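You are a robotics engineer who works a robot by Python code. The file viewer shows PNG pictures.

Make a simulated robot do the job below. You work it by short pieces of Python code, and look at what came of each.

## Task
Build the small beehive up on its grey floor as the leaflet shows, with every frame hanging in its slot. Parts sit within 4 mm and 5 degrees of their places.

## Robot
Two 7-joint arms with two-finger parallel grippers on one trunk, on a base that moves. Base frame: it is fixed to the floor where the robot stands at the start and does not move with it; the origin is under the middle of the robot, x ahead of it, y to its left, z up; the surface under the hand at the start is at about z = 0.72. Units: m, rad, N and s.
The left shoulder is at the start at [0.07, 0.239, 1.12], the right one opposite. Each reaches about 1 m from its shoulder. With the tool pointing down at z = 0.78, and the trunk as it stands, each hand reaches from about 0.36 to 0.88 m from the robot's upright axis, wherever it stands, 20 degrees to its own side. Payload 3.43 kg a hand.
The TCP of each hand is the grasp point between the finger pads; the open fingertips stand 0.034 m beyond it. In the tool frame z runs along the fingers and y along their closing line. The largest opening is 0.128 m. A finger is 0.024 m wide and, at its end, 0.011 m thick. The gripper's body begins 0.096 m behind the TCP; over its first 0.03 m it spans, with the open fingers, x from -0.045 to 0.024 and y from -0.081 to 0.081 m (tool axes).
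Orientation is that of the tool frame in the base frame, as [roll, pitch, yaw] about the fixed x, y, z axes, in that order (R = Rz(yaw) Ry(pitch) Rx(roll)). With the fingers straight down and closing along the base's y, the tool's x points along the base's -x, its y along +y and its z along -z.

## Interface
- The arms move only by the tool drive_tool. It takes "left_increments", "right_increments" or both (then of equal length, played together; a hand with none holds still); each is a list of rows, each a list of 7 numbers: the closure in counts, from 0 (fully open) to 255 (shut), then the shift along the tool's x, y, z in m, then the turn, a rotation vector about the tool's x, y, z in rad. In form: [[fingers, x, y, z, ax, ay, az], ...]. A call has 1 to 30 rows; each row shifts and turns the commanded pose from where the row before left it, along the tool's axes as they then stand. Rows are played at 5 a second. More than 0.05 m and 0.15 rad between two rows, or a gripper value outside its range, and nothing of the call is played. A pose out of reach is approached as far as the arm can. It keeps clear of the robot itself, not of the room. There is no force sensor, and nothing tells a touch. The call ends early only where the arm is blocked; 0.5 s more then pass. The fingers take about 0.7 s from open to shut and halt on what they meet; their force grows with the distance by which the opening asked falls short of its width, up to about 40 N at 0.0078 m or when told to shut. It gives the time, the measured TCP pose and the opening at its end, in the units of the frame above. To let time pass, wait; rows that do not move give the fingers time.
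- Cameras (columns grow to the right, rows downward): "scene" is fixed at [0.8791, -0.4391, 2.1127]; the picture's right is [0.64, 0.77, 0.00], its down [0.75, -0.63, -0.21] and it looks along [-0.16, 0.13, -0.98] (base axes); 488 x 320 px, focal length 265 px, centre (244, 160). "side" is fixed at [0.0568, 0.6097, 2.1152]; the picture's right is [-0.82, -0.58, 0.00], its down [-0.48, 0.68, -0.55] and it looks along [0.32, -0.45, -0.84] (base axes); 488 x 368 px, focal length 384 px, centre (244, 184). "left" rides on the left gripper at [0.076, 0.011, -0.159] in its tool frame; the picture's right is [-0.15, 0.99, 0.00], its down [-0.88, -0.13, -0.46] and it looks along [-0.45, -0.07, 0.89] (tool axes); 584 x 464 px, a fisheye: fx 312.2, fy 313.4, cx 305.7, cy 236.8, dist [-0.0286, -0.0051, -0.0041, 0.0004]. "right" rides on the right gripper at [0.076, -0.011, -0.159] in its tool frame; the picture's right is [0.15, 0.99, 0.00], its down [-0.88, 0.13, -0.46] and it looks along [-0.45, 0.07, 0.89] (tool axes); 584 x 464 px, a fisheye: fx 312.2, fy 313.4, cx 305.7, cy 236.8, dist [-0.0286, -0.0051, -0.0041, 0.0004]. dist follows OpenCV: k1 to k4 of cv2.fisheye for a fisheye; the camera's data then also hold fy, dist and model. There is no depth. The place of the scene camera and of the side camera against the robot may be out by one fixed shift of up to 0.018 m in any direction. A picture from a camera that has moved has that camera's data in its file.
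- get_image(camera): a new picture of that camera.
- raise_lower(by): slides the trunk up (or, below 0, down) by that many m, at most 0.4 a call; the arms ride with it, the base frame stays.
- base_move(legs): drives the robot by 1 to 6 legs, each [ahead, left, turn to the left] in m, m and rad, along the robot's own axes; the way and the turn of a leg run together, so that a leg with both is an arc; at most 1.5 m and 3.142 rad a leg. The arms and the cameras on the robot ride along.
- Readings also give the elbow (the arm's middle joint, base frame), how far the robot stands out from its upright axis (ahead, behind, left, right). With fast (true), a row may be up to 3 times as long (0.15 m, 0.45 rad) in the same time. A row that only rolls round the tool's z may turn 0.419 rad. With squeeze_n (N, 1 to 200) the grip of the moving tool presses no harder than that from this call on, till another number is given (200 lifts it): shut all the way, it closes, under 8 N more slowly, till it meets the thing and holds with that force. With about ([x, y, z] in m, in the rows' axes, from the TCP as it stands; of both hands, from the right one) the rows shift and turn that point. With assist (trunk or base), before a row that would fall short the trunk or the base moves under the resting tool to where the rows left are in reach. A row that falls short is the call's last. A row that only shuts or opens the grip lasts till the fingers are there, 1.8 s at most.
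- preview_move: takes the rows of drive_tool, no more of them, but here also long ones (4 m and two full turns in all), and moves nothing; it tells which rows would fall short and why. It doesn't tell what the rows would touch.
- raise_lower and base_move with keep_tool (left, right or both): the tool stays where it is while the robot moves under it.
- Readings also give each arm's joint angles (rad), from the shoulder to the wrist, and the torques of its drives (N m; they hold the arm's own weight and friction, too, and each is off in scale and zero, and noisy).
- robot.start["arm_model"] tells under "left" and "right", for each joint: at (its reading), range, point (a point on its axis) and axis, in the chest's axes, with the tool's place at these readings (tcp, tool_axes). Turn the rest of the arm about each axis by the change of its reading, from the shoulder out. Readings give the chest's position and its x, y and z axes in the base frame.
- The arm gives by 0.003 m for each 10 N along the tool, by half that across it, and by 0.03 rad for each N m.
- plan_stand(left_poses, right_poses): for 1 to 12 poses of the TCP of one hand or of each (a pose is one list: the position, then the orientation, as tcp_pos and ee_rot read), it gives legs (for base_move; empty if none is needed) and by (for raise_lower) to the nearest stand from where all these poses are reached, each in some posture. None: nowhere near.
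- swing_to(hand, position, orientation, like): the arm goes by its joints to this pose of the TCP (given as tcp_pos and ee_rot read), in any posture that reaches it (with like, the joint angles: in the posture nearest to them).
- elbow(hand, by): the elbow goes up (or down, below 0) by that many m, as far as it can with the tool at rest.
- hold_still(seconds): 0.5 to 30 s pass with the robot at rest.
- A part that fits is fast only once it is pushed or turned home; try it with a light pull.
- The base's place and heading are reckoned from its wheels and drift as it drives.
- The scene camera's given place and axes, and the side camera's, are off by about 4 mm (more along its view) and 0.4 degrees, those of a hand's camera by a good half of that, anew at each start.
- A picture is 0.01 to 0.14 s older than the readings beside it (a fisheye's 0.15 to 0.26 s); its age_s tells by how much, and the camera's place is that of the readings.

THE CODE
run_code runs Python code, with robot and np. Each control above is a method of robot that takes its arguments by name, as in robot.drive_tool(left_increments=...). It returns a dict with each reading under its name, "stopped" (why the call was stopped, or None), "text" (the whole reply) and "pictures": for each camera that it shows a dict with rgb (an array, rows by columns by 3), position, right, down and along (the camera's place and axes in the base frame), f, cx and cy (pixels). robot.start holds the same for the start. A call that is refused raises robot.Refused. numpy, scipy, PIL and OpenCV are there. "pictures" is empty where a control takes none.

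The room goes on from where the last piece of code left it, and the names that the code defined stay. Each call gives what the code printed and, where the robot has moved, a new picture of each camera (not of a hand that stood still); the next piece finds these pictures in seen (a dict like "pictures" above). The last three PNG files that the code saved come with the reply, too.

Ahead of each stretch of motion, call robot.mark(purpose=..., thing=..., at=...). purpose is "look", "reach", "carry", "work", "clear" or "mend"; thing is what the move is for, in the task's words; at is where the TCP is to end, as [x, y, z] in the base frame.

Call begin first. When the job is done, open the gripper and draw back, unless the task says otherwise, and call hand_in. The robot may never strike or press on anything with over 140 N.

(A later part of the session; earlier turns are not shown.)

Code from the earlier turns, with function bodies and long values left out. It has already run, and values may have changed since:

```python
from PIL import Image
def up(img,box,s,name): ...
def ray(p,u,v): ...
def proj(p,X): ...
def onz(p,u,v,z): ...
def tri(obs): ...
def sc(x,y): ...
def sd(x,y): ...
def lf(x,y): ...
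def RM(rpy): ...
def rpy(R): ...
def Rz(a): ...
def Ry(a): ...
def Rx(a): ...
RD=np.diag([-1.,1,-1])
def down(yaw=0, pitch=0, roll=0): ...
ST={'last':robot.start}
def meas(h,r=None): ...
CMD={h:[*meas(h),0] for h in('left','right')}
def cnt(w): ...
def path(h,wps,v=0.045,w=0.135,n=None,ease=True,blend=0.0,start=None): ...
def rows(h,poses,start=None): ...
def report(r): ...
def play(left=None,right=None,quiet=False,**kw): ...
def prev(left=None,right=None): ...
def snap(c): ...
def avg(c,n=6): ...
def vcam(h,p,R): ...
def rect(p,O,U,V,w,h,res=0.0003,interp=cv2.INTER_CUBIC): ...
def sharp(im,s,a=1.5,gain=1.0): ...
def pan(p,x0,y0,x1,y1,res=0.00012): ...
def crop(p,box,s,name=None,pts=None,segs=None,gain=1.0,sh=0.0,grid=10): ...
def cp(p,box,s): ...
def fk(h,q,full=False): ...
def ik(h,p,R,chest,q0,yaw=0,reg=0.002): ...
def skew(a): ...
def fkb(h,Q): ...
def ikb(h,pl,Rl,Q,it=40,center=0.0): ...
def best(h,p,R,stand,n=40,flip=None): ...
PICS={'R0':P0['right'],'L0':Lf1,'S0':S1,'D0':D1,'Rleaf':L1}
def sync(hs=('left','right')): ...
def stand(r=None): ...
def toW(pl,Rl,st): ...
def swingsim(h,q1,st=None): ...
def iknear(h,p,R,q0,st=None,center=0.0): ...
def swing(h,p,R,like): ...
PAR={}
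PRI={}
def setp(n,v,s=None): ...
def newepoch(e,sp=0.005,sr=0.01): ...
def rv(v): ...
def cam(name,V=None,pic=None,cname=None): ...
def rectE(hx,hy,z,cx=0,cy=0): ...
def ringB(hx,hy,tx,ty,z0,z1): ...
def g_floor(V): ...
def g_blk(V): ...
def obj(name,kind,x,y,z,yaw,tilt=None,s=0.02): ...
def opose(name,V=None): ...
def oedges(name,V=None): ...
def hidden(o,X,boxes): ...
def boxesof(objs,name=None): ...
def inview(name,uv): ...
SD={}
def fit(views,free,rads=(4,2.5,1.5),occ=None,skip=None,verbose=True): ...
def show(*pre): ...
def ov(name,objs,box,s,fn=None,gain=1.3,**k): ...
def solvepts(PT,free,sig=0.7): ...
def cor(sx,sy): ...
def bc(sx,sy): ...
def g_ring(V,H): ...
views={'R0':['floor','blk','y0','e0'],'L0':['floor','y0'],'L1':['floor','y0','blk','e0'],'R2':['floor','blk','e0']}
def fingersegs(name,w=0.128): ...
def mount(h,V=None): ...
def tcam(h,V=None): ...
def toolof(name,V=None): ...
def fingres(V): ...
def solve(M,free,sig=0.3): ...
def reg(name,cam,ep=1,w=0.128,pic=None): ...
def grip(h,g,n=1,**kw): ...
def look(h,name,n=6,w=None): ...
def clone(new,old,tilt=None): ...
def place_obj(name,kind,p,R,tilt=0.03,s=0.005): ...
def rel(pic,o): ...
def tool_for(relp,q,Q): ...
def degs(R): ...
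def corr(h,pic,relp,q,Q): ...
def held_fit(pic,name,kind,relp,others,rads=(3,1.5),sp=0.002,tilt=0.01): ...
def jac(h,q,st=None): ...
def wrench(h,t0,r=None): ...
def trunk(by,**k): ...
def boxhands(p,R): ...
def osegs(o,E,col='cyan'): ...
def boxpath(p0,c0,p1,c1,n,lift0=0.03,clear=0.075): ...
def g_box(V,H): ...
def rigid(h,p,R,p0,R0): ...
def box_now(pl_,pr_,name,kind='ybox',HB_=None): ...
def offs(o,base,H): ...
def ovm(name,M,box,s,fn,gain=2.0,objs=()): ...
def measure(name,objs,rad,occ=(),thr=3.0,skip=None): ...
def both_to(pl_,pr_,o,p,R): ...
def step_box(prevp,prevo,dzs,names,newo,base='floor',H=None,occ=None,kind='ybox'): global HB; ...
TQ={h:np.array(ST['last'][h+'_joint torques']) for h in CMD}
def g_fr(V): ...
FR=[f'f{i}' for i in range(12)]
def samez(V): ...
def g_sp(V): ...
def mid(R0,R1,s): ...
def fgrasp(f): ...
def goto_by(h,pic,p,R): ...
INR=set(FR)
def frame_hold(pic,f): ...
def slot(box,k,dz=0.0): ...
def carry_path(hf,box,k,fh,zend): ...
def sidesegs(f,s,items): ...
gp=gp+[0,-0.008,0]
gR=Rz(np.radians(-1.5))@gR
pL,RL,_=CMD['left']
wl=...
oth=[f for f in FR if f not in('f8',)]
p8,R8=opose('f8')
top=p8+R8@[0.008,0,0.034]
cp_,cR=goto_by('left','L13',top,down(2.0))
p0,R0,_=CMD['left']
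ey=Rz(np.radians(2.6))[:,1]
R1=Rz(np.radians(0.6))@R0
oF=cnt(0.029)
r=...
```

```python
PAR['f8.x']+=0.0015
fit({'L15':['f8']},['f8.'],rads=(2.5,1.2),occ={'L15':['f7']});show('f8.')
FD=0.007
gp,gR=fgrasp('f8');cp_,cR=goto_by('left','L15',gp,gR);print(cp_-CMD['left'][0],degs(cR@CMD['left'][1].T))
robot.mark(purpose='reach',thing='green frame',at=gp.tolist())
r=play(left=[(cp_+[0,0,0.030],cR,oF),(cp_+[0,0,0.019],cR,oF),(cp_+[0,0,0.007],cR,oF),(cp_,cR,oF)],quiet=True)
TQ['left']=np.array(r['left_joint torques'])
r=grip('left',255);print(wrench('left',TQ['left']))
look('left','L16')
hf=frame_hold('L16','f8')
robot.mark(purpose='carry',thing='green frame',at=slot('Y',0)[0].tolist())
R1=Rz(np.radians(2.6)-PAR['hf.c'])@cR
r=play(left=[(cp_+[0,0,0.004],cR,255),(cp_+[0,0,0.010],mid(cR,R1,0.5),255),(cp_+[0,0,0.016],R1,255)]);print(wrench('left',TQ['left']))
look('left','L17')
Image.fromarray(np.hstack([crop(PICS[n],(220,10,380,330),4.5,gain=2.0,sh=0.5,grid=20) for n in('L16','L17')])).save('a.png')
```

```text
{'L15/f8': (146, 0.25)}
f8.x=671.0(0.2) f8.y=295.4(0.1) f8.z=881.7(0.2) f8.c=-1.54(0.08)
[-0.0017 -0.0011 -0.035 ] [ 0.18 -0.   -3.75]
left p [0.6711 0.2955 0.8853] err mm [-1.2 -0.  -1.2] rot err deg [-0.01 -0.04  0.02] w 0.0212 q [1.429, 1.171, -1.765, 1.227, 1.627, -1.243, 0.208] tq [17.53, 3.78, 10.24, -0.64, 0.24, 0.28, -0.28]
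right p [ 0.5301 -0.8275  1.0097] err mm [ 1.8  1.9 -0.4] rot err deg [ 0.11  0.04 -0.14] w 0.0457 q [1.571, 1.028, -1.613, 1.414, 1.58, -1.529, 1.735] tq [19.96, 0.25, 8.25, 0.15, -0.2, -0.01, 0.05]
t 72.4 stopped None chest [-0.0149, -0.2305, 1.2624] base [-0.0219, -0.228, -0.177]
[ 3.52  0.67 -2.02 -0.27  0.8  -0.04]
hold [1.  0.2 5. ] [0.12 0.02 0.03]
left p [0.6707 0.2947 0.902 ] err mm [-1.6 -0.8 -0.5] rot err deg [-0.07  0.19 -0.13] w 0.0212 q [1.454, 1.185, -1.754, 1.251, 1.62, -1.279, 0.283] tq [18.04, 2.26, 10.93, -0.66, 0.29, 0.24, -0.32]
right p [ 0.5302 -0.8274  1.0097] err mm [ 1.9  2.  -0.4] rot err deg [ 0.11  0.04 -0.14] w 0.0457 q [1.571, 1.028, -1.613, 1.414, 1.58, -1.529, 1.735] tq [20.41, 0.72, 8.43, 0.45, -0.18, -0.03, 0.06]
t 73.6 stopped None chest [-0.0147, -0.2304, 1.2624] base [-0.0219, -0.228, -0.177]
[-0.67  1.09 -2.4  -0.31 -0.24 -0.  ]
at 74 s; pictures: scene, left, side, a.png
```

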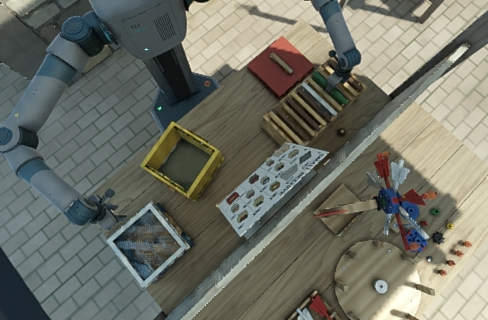

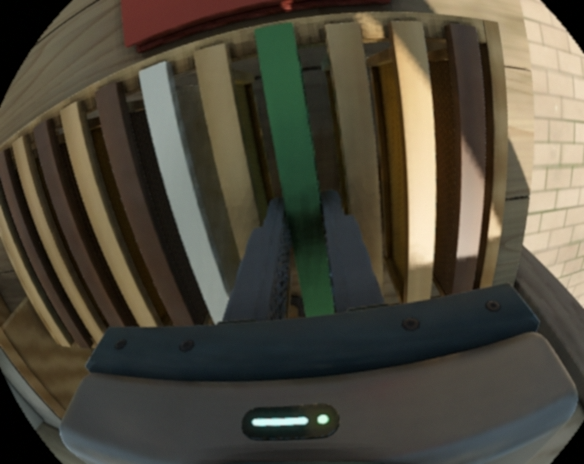

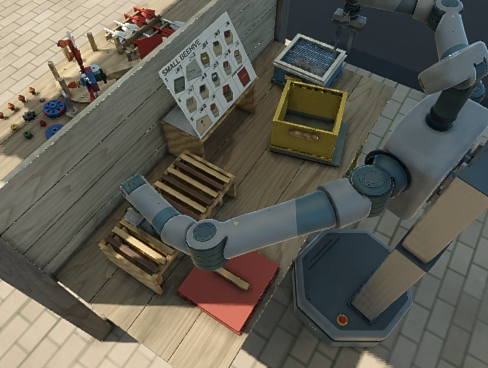

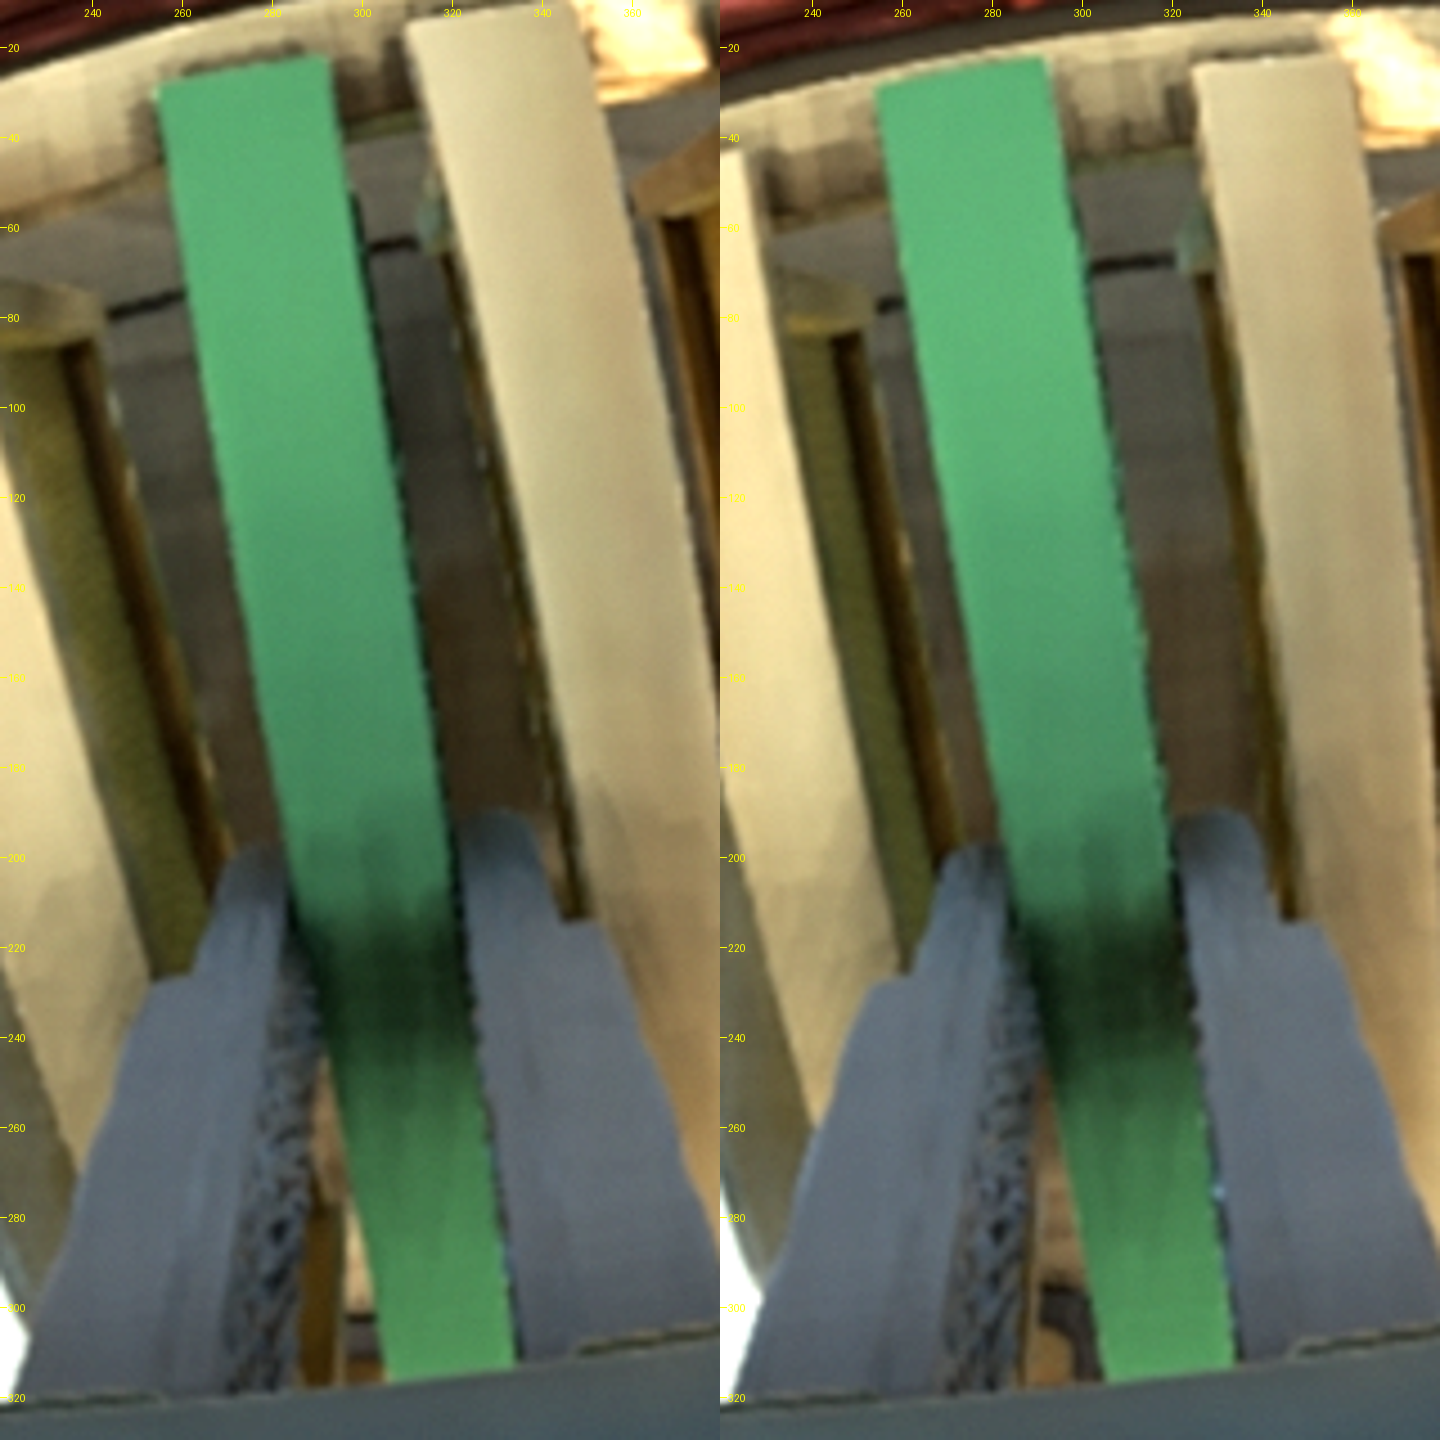

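```python
p0,R0,_=CMD['left']
r=play(left=path('left',[(np.r_[p0[:2],1.075],R0,255)],v=0.028));print(wrench('left',TQ['left']))
look('left','L18')
Image.fromarray(np.hstack([crop(PICS[n],(220,10,380,330),4.5,gain=1.6,sh=0.5,grid=20) for n in('L17','L18')])).save('a.png')
crop(avg('side',6),(90,110,240,290),7,'b.png',gain=1.3)
```

```text
left p [0.6725 0.2926 1.0724] err mm [ 0.2 -2.9 -2.6] rot err deg [-0.07  0.19 -0.13] w 0.0212 q [1.686, 1.22, -1.614, 1.302, 1.59, -1.642, 0.302] tq [17.7, -2.23, 11.37, 0.2, 0.2, 0.37, -0.24]
right p [ 0.5303 -0.8273  1.0096] err mm [ 2.   2.1 -0.5] rot err deg [ 0.11  0.04 -0.14] w 0.0457 q [1.564, 1.028, -1.614, 1.414, 1.576, -1.518, 1.735] tq [20.94, 1.71, 8.61, 0.72, -0.21, -0.02, 0.07]
t 75.8 stopped None chest [-0.015, -0.229, 1.2674] base [-0.0219, -0.228, -0.177]
[-7.8   4.88 -3.3  -1.25 -1.77 -0.09]
at 76 s; pictures: scene, left, side, a.png, b.png
```

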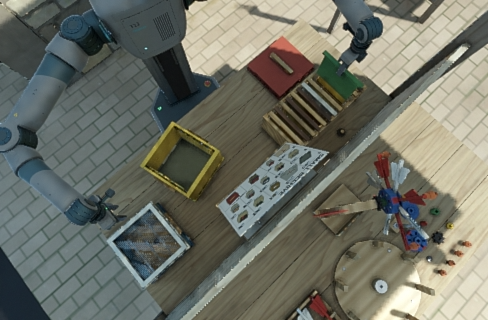

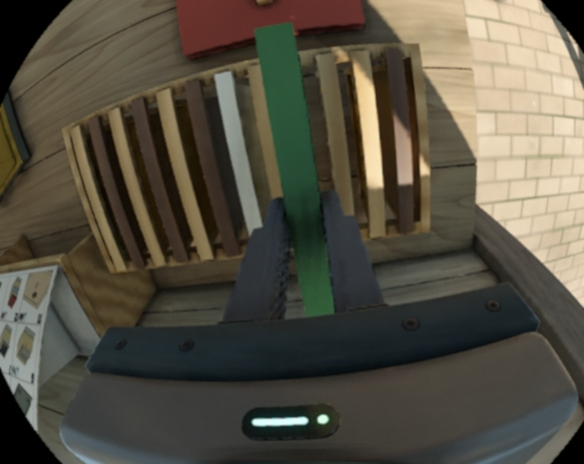

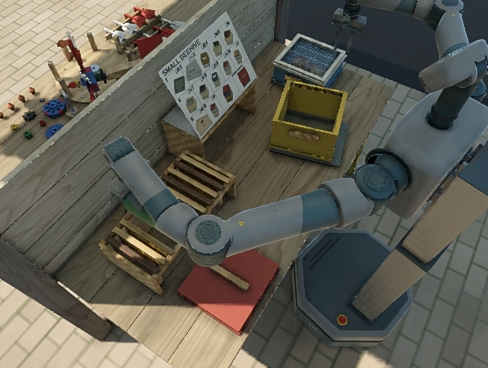

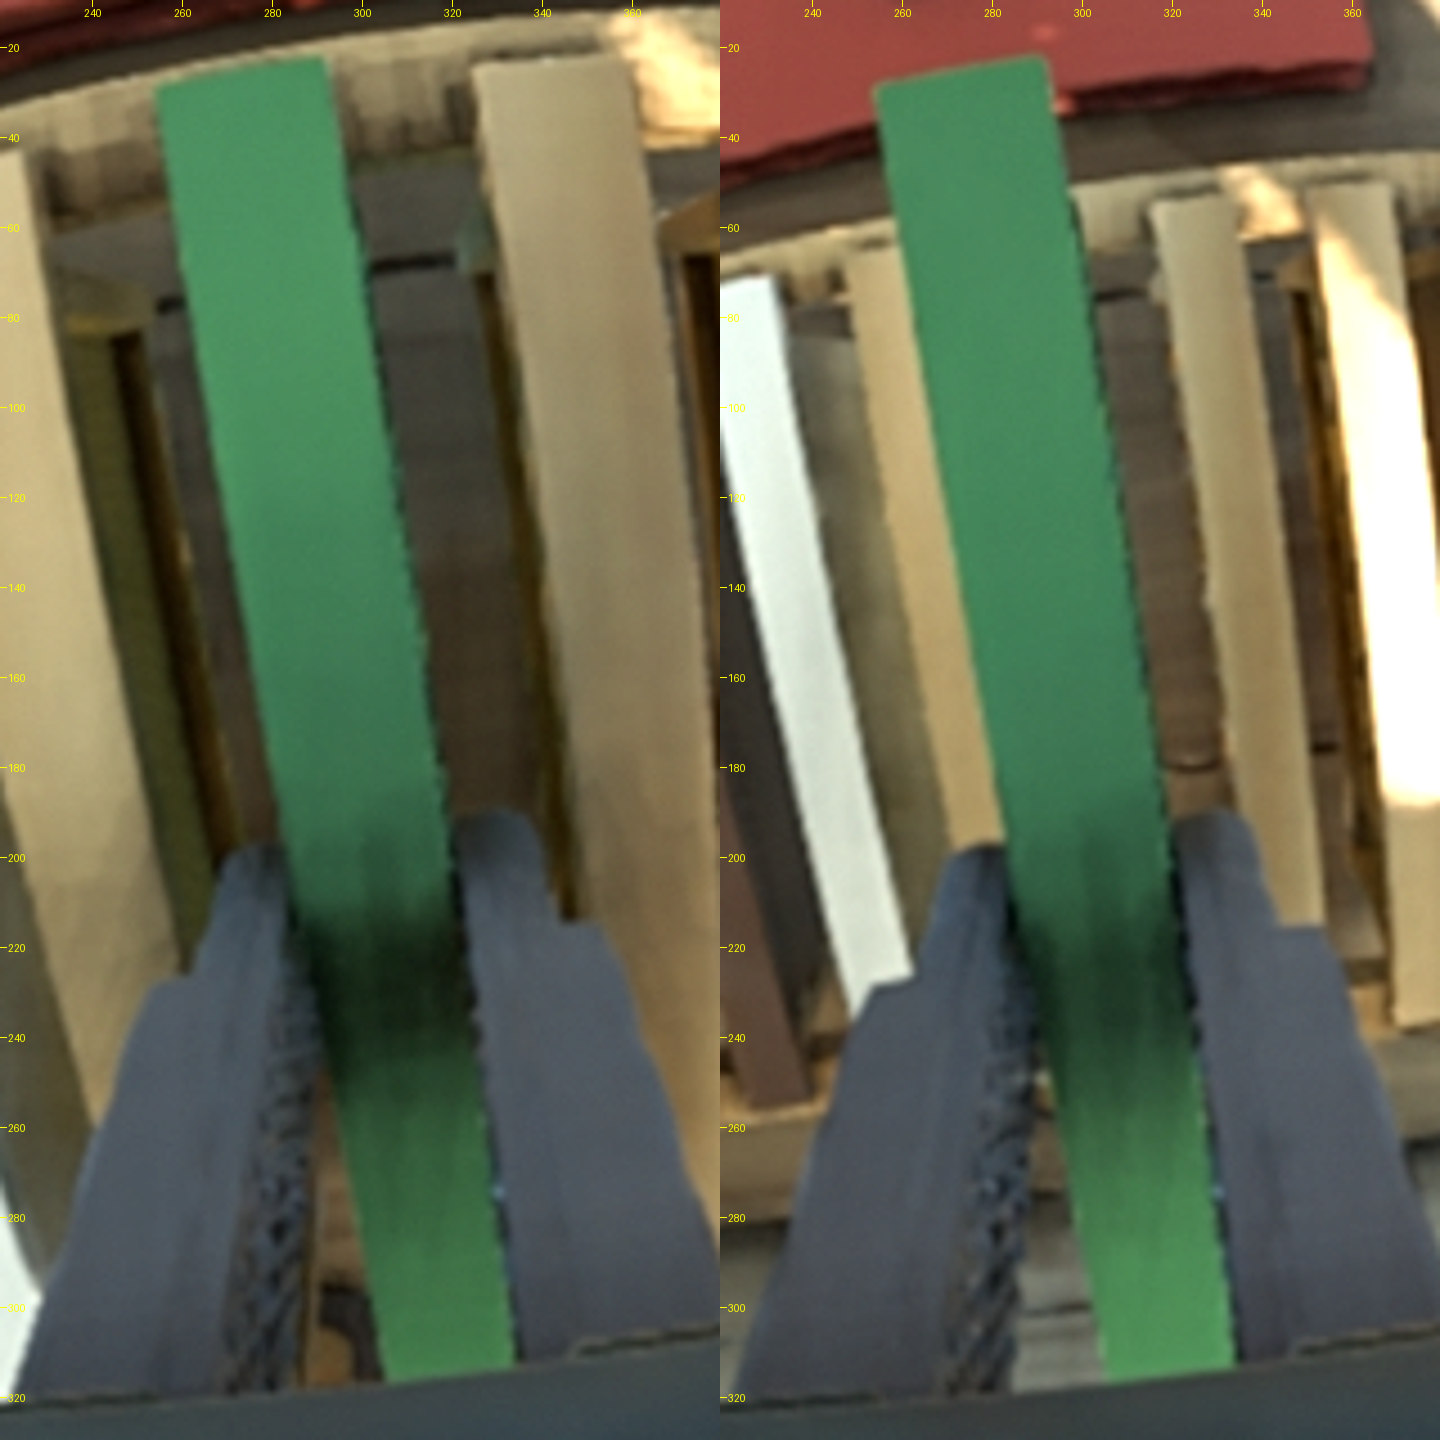

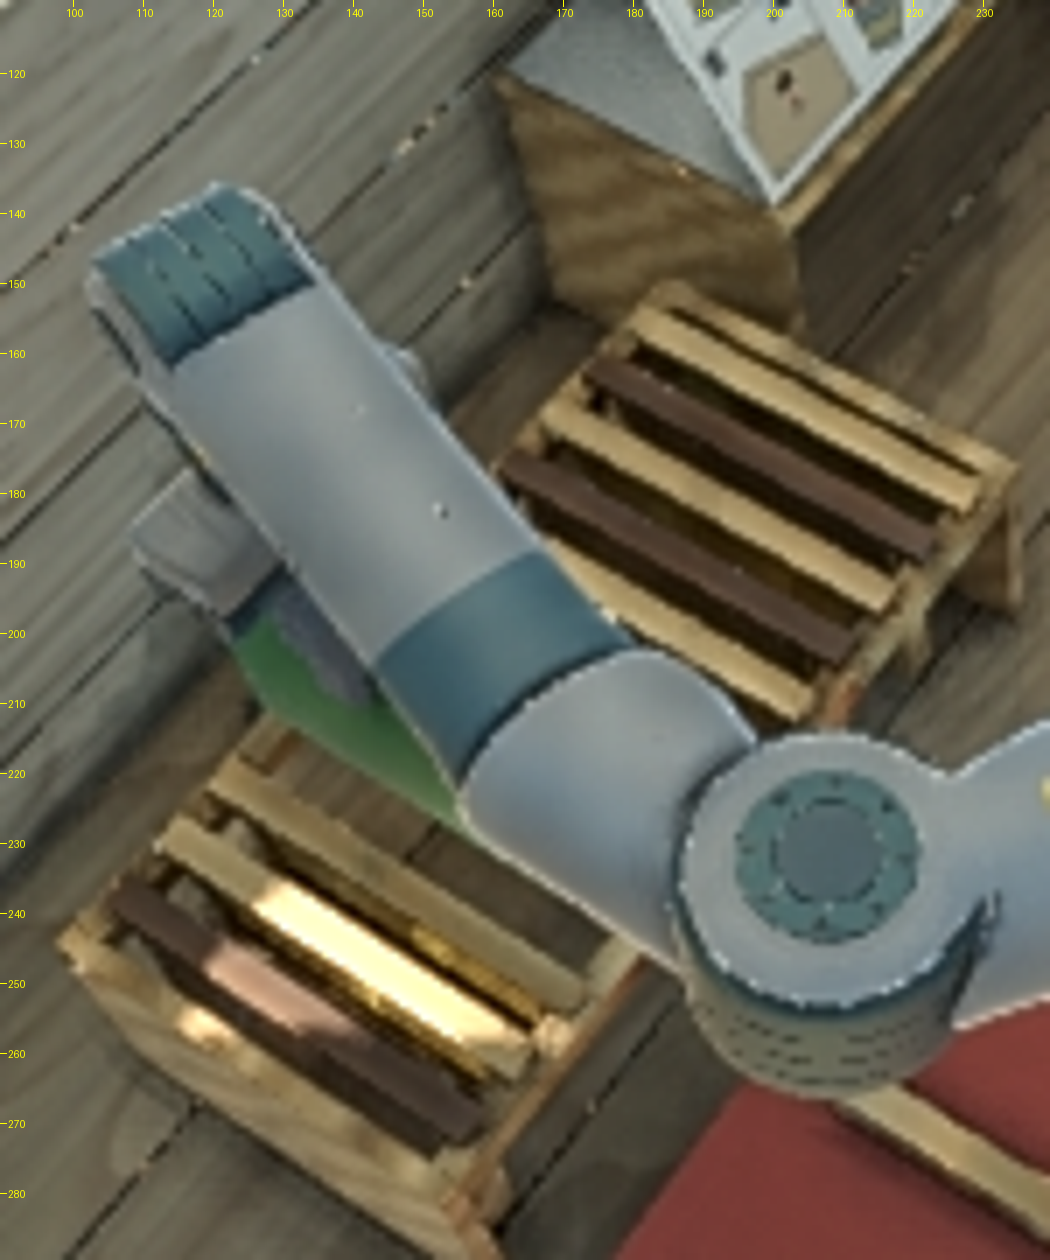

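```python
def travel(hf,box,k,fh,start=None,v=0.04):
    p0,R0,_=start or CMD['left'];q,Q=slot(box,k);tp,tR=tool_for(hf,q,Q)
    zt=max(tp[2]+fh+0.03,p0[2])
    w=[]
    if p0[1]>0.12: w+=[([0.595,min(0.10,p0[1]-0.08),0.5*(p0[2]+zt)],mid(R0,tR,0.22),255)]
    else: w+=[([0.59,p0[1]-0.005,0.5*(p0[2]+zt)],mid(R0,tR,0.05),255)]
    w+=[([0.5*(0.56+tp[0]) if tp[0]<0.56 else 0.565,-0.22,zt],mid(R0,tR,0.66),255),(np.r_[tp[:2],zt],tR,255),(np.r_[tp[:2],tp[2]+fh+0.012],tR,255)]
    return w,tp,tR
w,tp,tR=travel(hf,'Y',0,0.149)
pl=path('left',w,v=0.038,w=0.11,blend=0.9)
robot.mark(purpose='carry',thing='green frame',at=tp.tolist())
r=play(left=pl);look('left','L19')
def frame_now(pic,hf,box,k,others=(),free_hold=False):
    p,R=toolof(pic);place_obj('hf','fr',p+R@hf[0],R@hf[1],0.003,0.0007)
    fit({pic:[box,*others]},['pic.'],rads=(4,2,1.2),occ={pic:['hf']},verbose=False)
    p,R=toolof(pic);place_obj('hf','fr',p+R@hf[0],R@hf[1],0.002,0.0005)
    o=fit({pic:['hf']},['hf.'],rads=(2.5,1.2),verbose=False)
    h=rel(pic,'hf');q,Q=slot(box,k);Rb=opose(box)[1];a,A=opose('hf')
    print(pic,'hold change',((h[0]-hf[0])*1e3).round(1),degs(h[1]@hf[1].T),'| frame-slot (across,along,up)',((a-q)@Rb*1e3).round(1),'rot',degs(Rb.T@A@Q.T@Rb))
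    return h
h1=frame_now('L19',hf,'Y',0)
ov('L19',['Y','hf'],(90,0,420,330),4,'a.png')
```

```text
left p [ 0.5735 -0.4691  1.098 ] err mm [0.  0.1 0.9] rot err deg [ 0.4  -0.08  0.1 ] w 0.0212 q [1.698, -0.056, -1.569, 1.222, 1.686, -1.611, 0.197] tq [26.94, 1.29, 11.41, -0.66, 0.24, 0.25, -0.29]
right p [ 0.5282 -0.8294  1.009 ] err mm [-0.1 -0.  -1.1] rot err deg [ 0.23  0.04 -0.14] w 0.0457 q [1.569, 1.028, -1.613, 1.421, 1.578, -1.525, 1.74] tq [20.56, 0.51, 8.74, 0.81, -0.18, 0.0, 0.09]
t 81.5 stopped None chest [-0.016, -0.2324, 1.2649] base [-0.0219, -0.228, -0.177]
L19 hold change [0.  0.4 0.4] [-0.   -0.02 -0.26] | frame-slot (across,along,up) [ -0.8  -0.3 161.5] rot [ 0.28 -0.28  0.33]
at 81 s; pictures: scene, left, side, a.png
```

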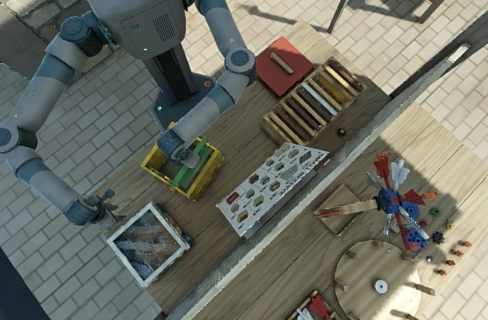

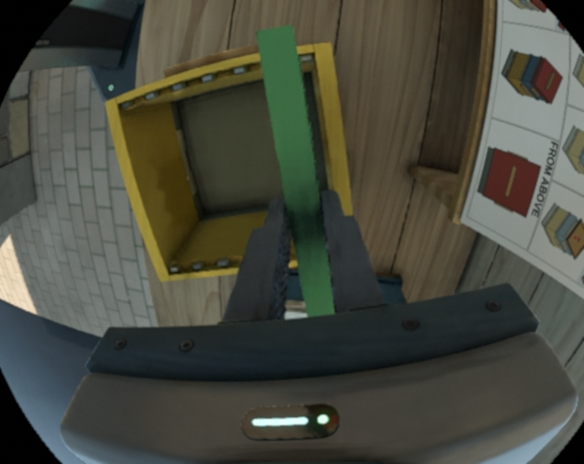

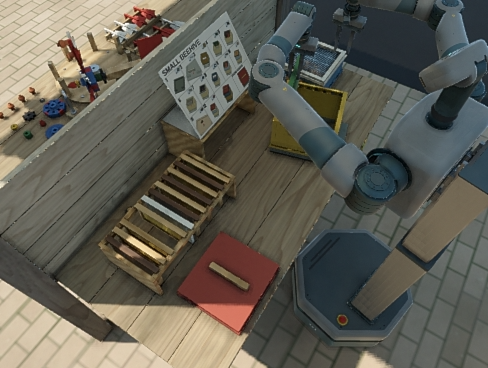

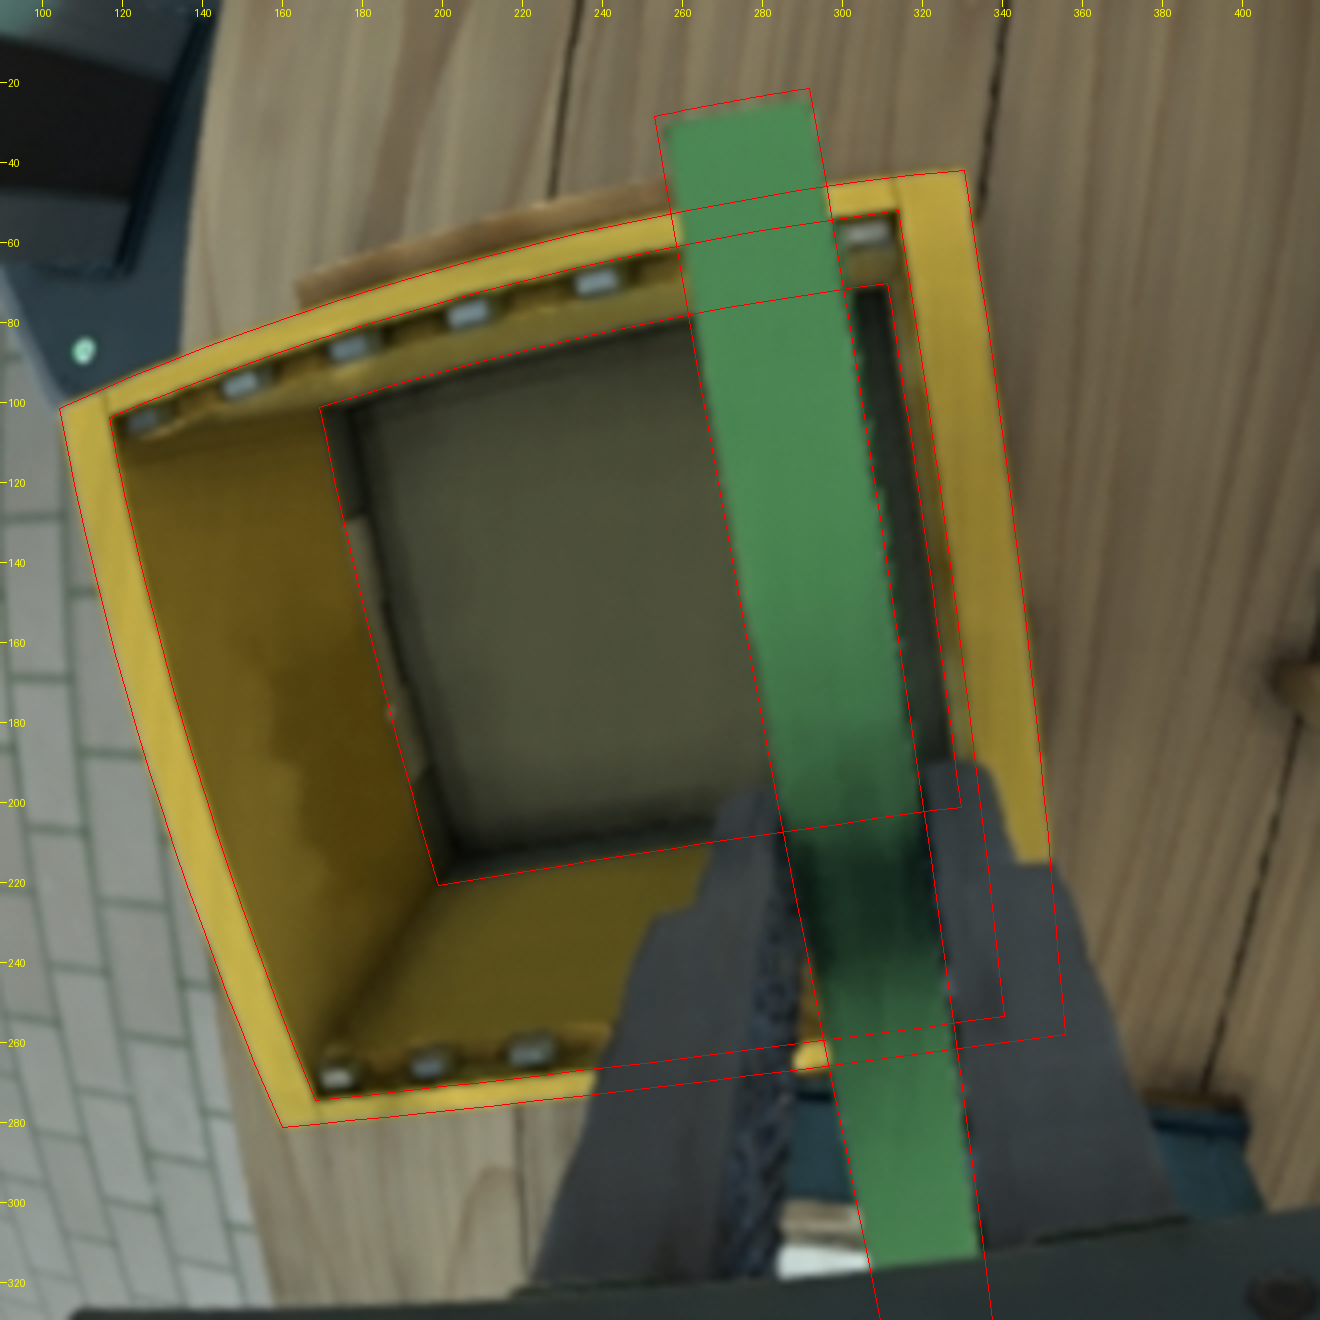

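```python
def hold_free(pic,hf,sz=0.01,st=0.08):
    p,R=toolof(pic);place_obj('hf','fr',p+R@hf[0],R@hf[1],0.002,0.003)
    PRI['hf.z']=(PAR['hf.z'],sz);PRI['hf.b']=(PAR['hf.b'],st)
    fit({pic:['hf']},['hf.'],rads=(4,2.5,1.2),verbose=False)
    h=rel(pic,'hf');print(pic,'hold',(h[0]*1e3).round(1),degs(h[1]@RD.T),'sd z',round(SD['hf.z']*1e3,1),'tilt',round(np.degrees(SD['hf.b']),1));return h
for n in('L11','L16','L17','L18','L19'): hh=hold_free(n,hf)
Image.fromarray(np.hstack([crop(PICS[n],(220,10,380,330),4.5,gain=1.6,sh=0.5,grid=20) for n in('L18','L19')])).save('a.png')
crop(avg('side',6),(250,30,360,170),9,'b.png',gain=1.5)
crop(avg('scene',6),(130,100,240,210),10,'c.png',gain=1.5)
```

```text
L11 hold [ 3.4 -0.4 17.6] [0.12 0.79 0.12] sd z 2.1 tilt 1.7
L16 hold [1.7 0.  7.8] [ 0.12 -0.04  0.06] sd z 1.9 tilt 1.6
L17 hold [3.6 0.1 5.1] [ 0.12 -1.32 -0.03] sd z 1.9 tilt 1.5
L18 hold [ 1.7 -0.1  8.6] [0.12 0.54 0.12] sd z 2.0 tilt 1.6
L19 hold [ 1.5  0.2 10.9] [ 0.12 -1.55 -0.08] sd z 2.1 tilt 1.6
at 81 s; pictures: a.png, b.png, c.png
```

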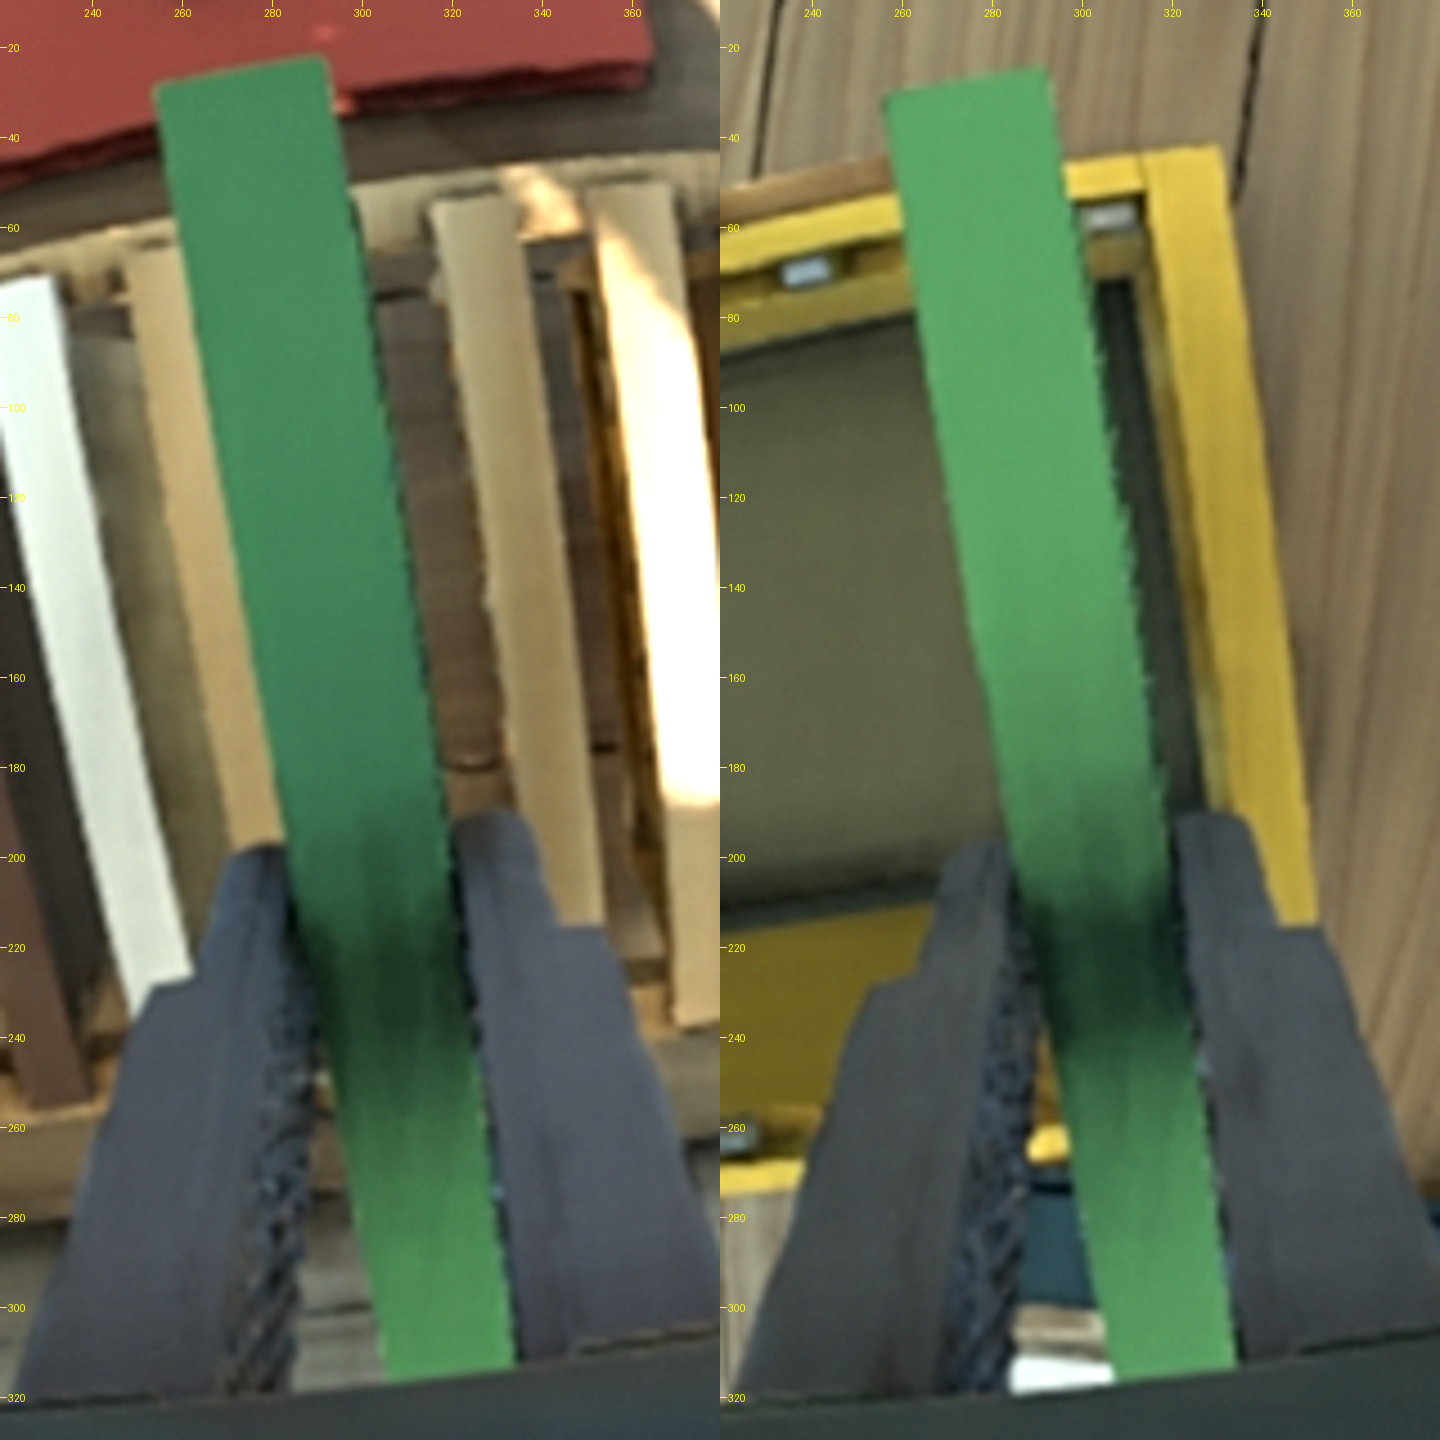

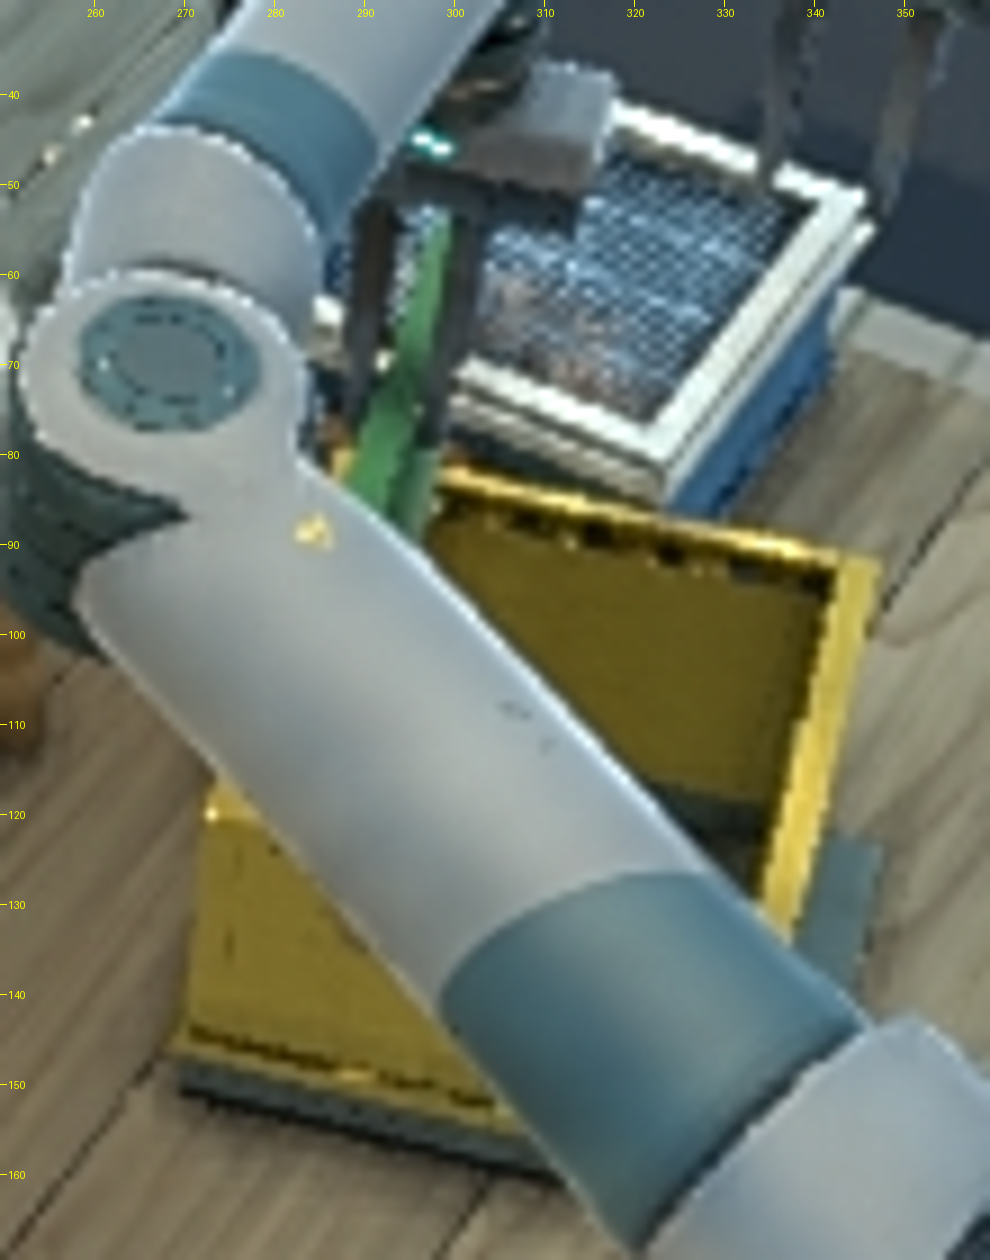

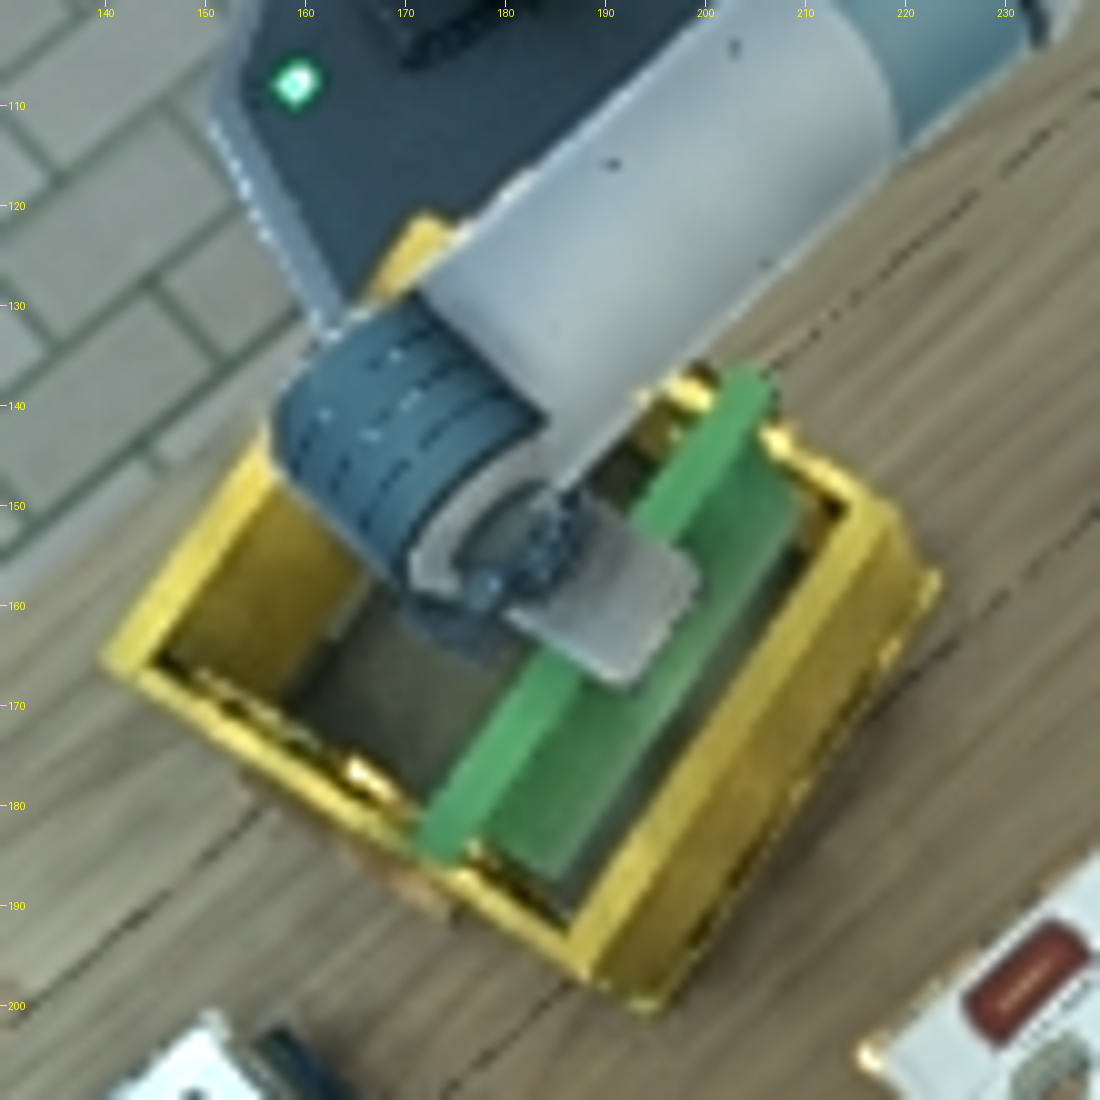

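```python
h1=(np.array([0.001,0.0001,0.0118]),hf[1])
q,Q=slot('Y',0)
cp_,cR=corr('left','L19',h1,q,Q);print(cp_-CMD['left'][0],degs(cR@CMD['left'][1].T))
TQ['left']=np.array(ST['last']['left_joint torques'])
r=play(left=path('left',[(cp_+[0,0,0.14],cR,255),(cp_+[0,0,0.017],cR,255)],v=0.026));print(wrench('left',TQ['left']))
look('left','L20')
h2=frame_now('L20',h1,'Y',0);hh=hold_free('L20',h1)
ov('L20',['Y'],(180,0,400,140),7,'a.png',gain=1.6)
Image.fromarray(np.hstack([crop(PICS[n],(220,10,380,330),4.5,gain=1.6,sh=0.5,grid=20) for n in('L19','L20')])).save('b.png')
```

```text
[ 0.0012  0.0008 -0.155 ] [-0.37  0.17 -0.07]
left p [ 0.5729 -0.4687  0.9591] err mm [-1.7 -0.3  0. ] rot err deg [-0.03 -0.02  0.11] w 0.0212 q [1.518, -0.051, -1.688, 1.236, 1.555, -1.435, 0.208] tq [27.07, -0.07, 11.12, 0.59, 0.12, 0.34, -0.23]
right p [ 0.528  -0.8295  1.0089] err mm [-0.3 -0.1 -1.2] rot err deg [ 0.23  0.04 -0.14] w 0.0457 q [1.574, 1.028, -1.627, 1.421, 1.581, -1.517, 1.74] tq [20.01, 0.21, 8.64, 0.46, -0.16, -0.02, 0.01]
t 83.3 stopped None chest [-0.0142, -0.2337, 1.2673] base [-0.0219, -0.228, -0.177]
[ 4.24 -1.16  0.07  0.34  1.15 -0.07]
L20 hold change [ 0.2 -0.1  0.1] [ 0.   -0.01  0.15] | frame-slot (across,along,up) [-0.4  2.1 18.5] rot [-0.31  0.09 -0.13]
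L20 hold [ 1.4 -0.1 12.9] [0.12 0.03 0.19] sd z 2.0 tilt 1.6
at 83 s; pictures: scene, left, side, a.png, b.png
```

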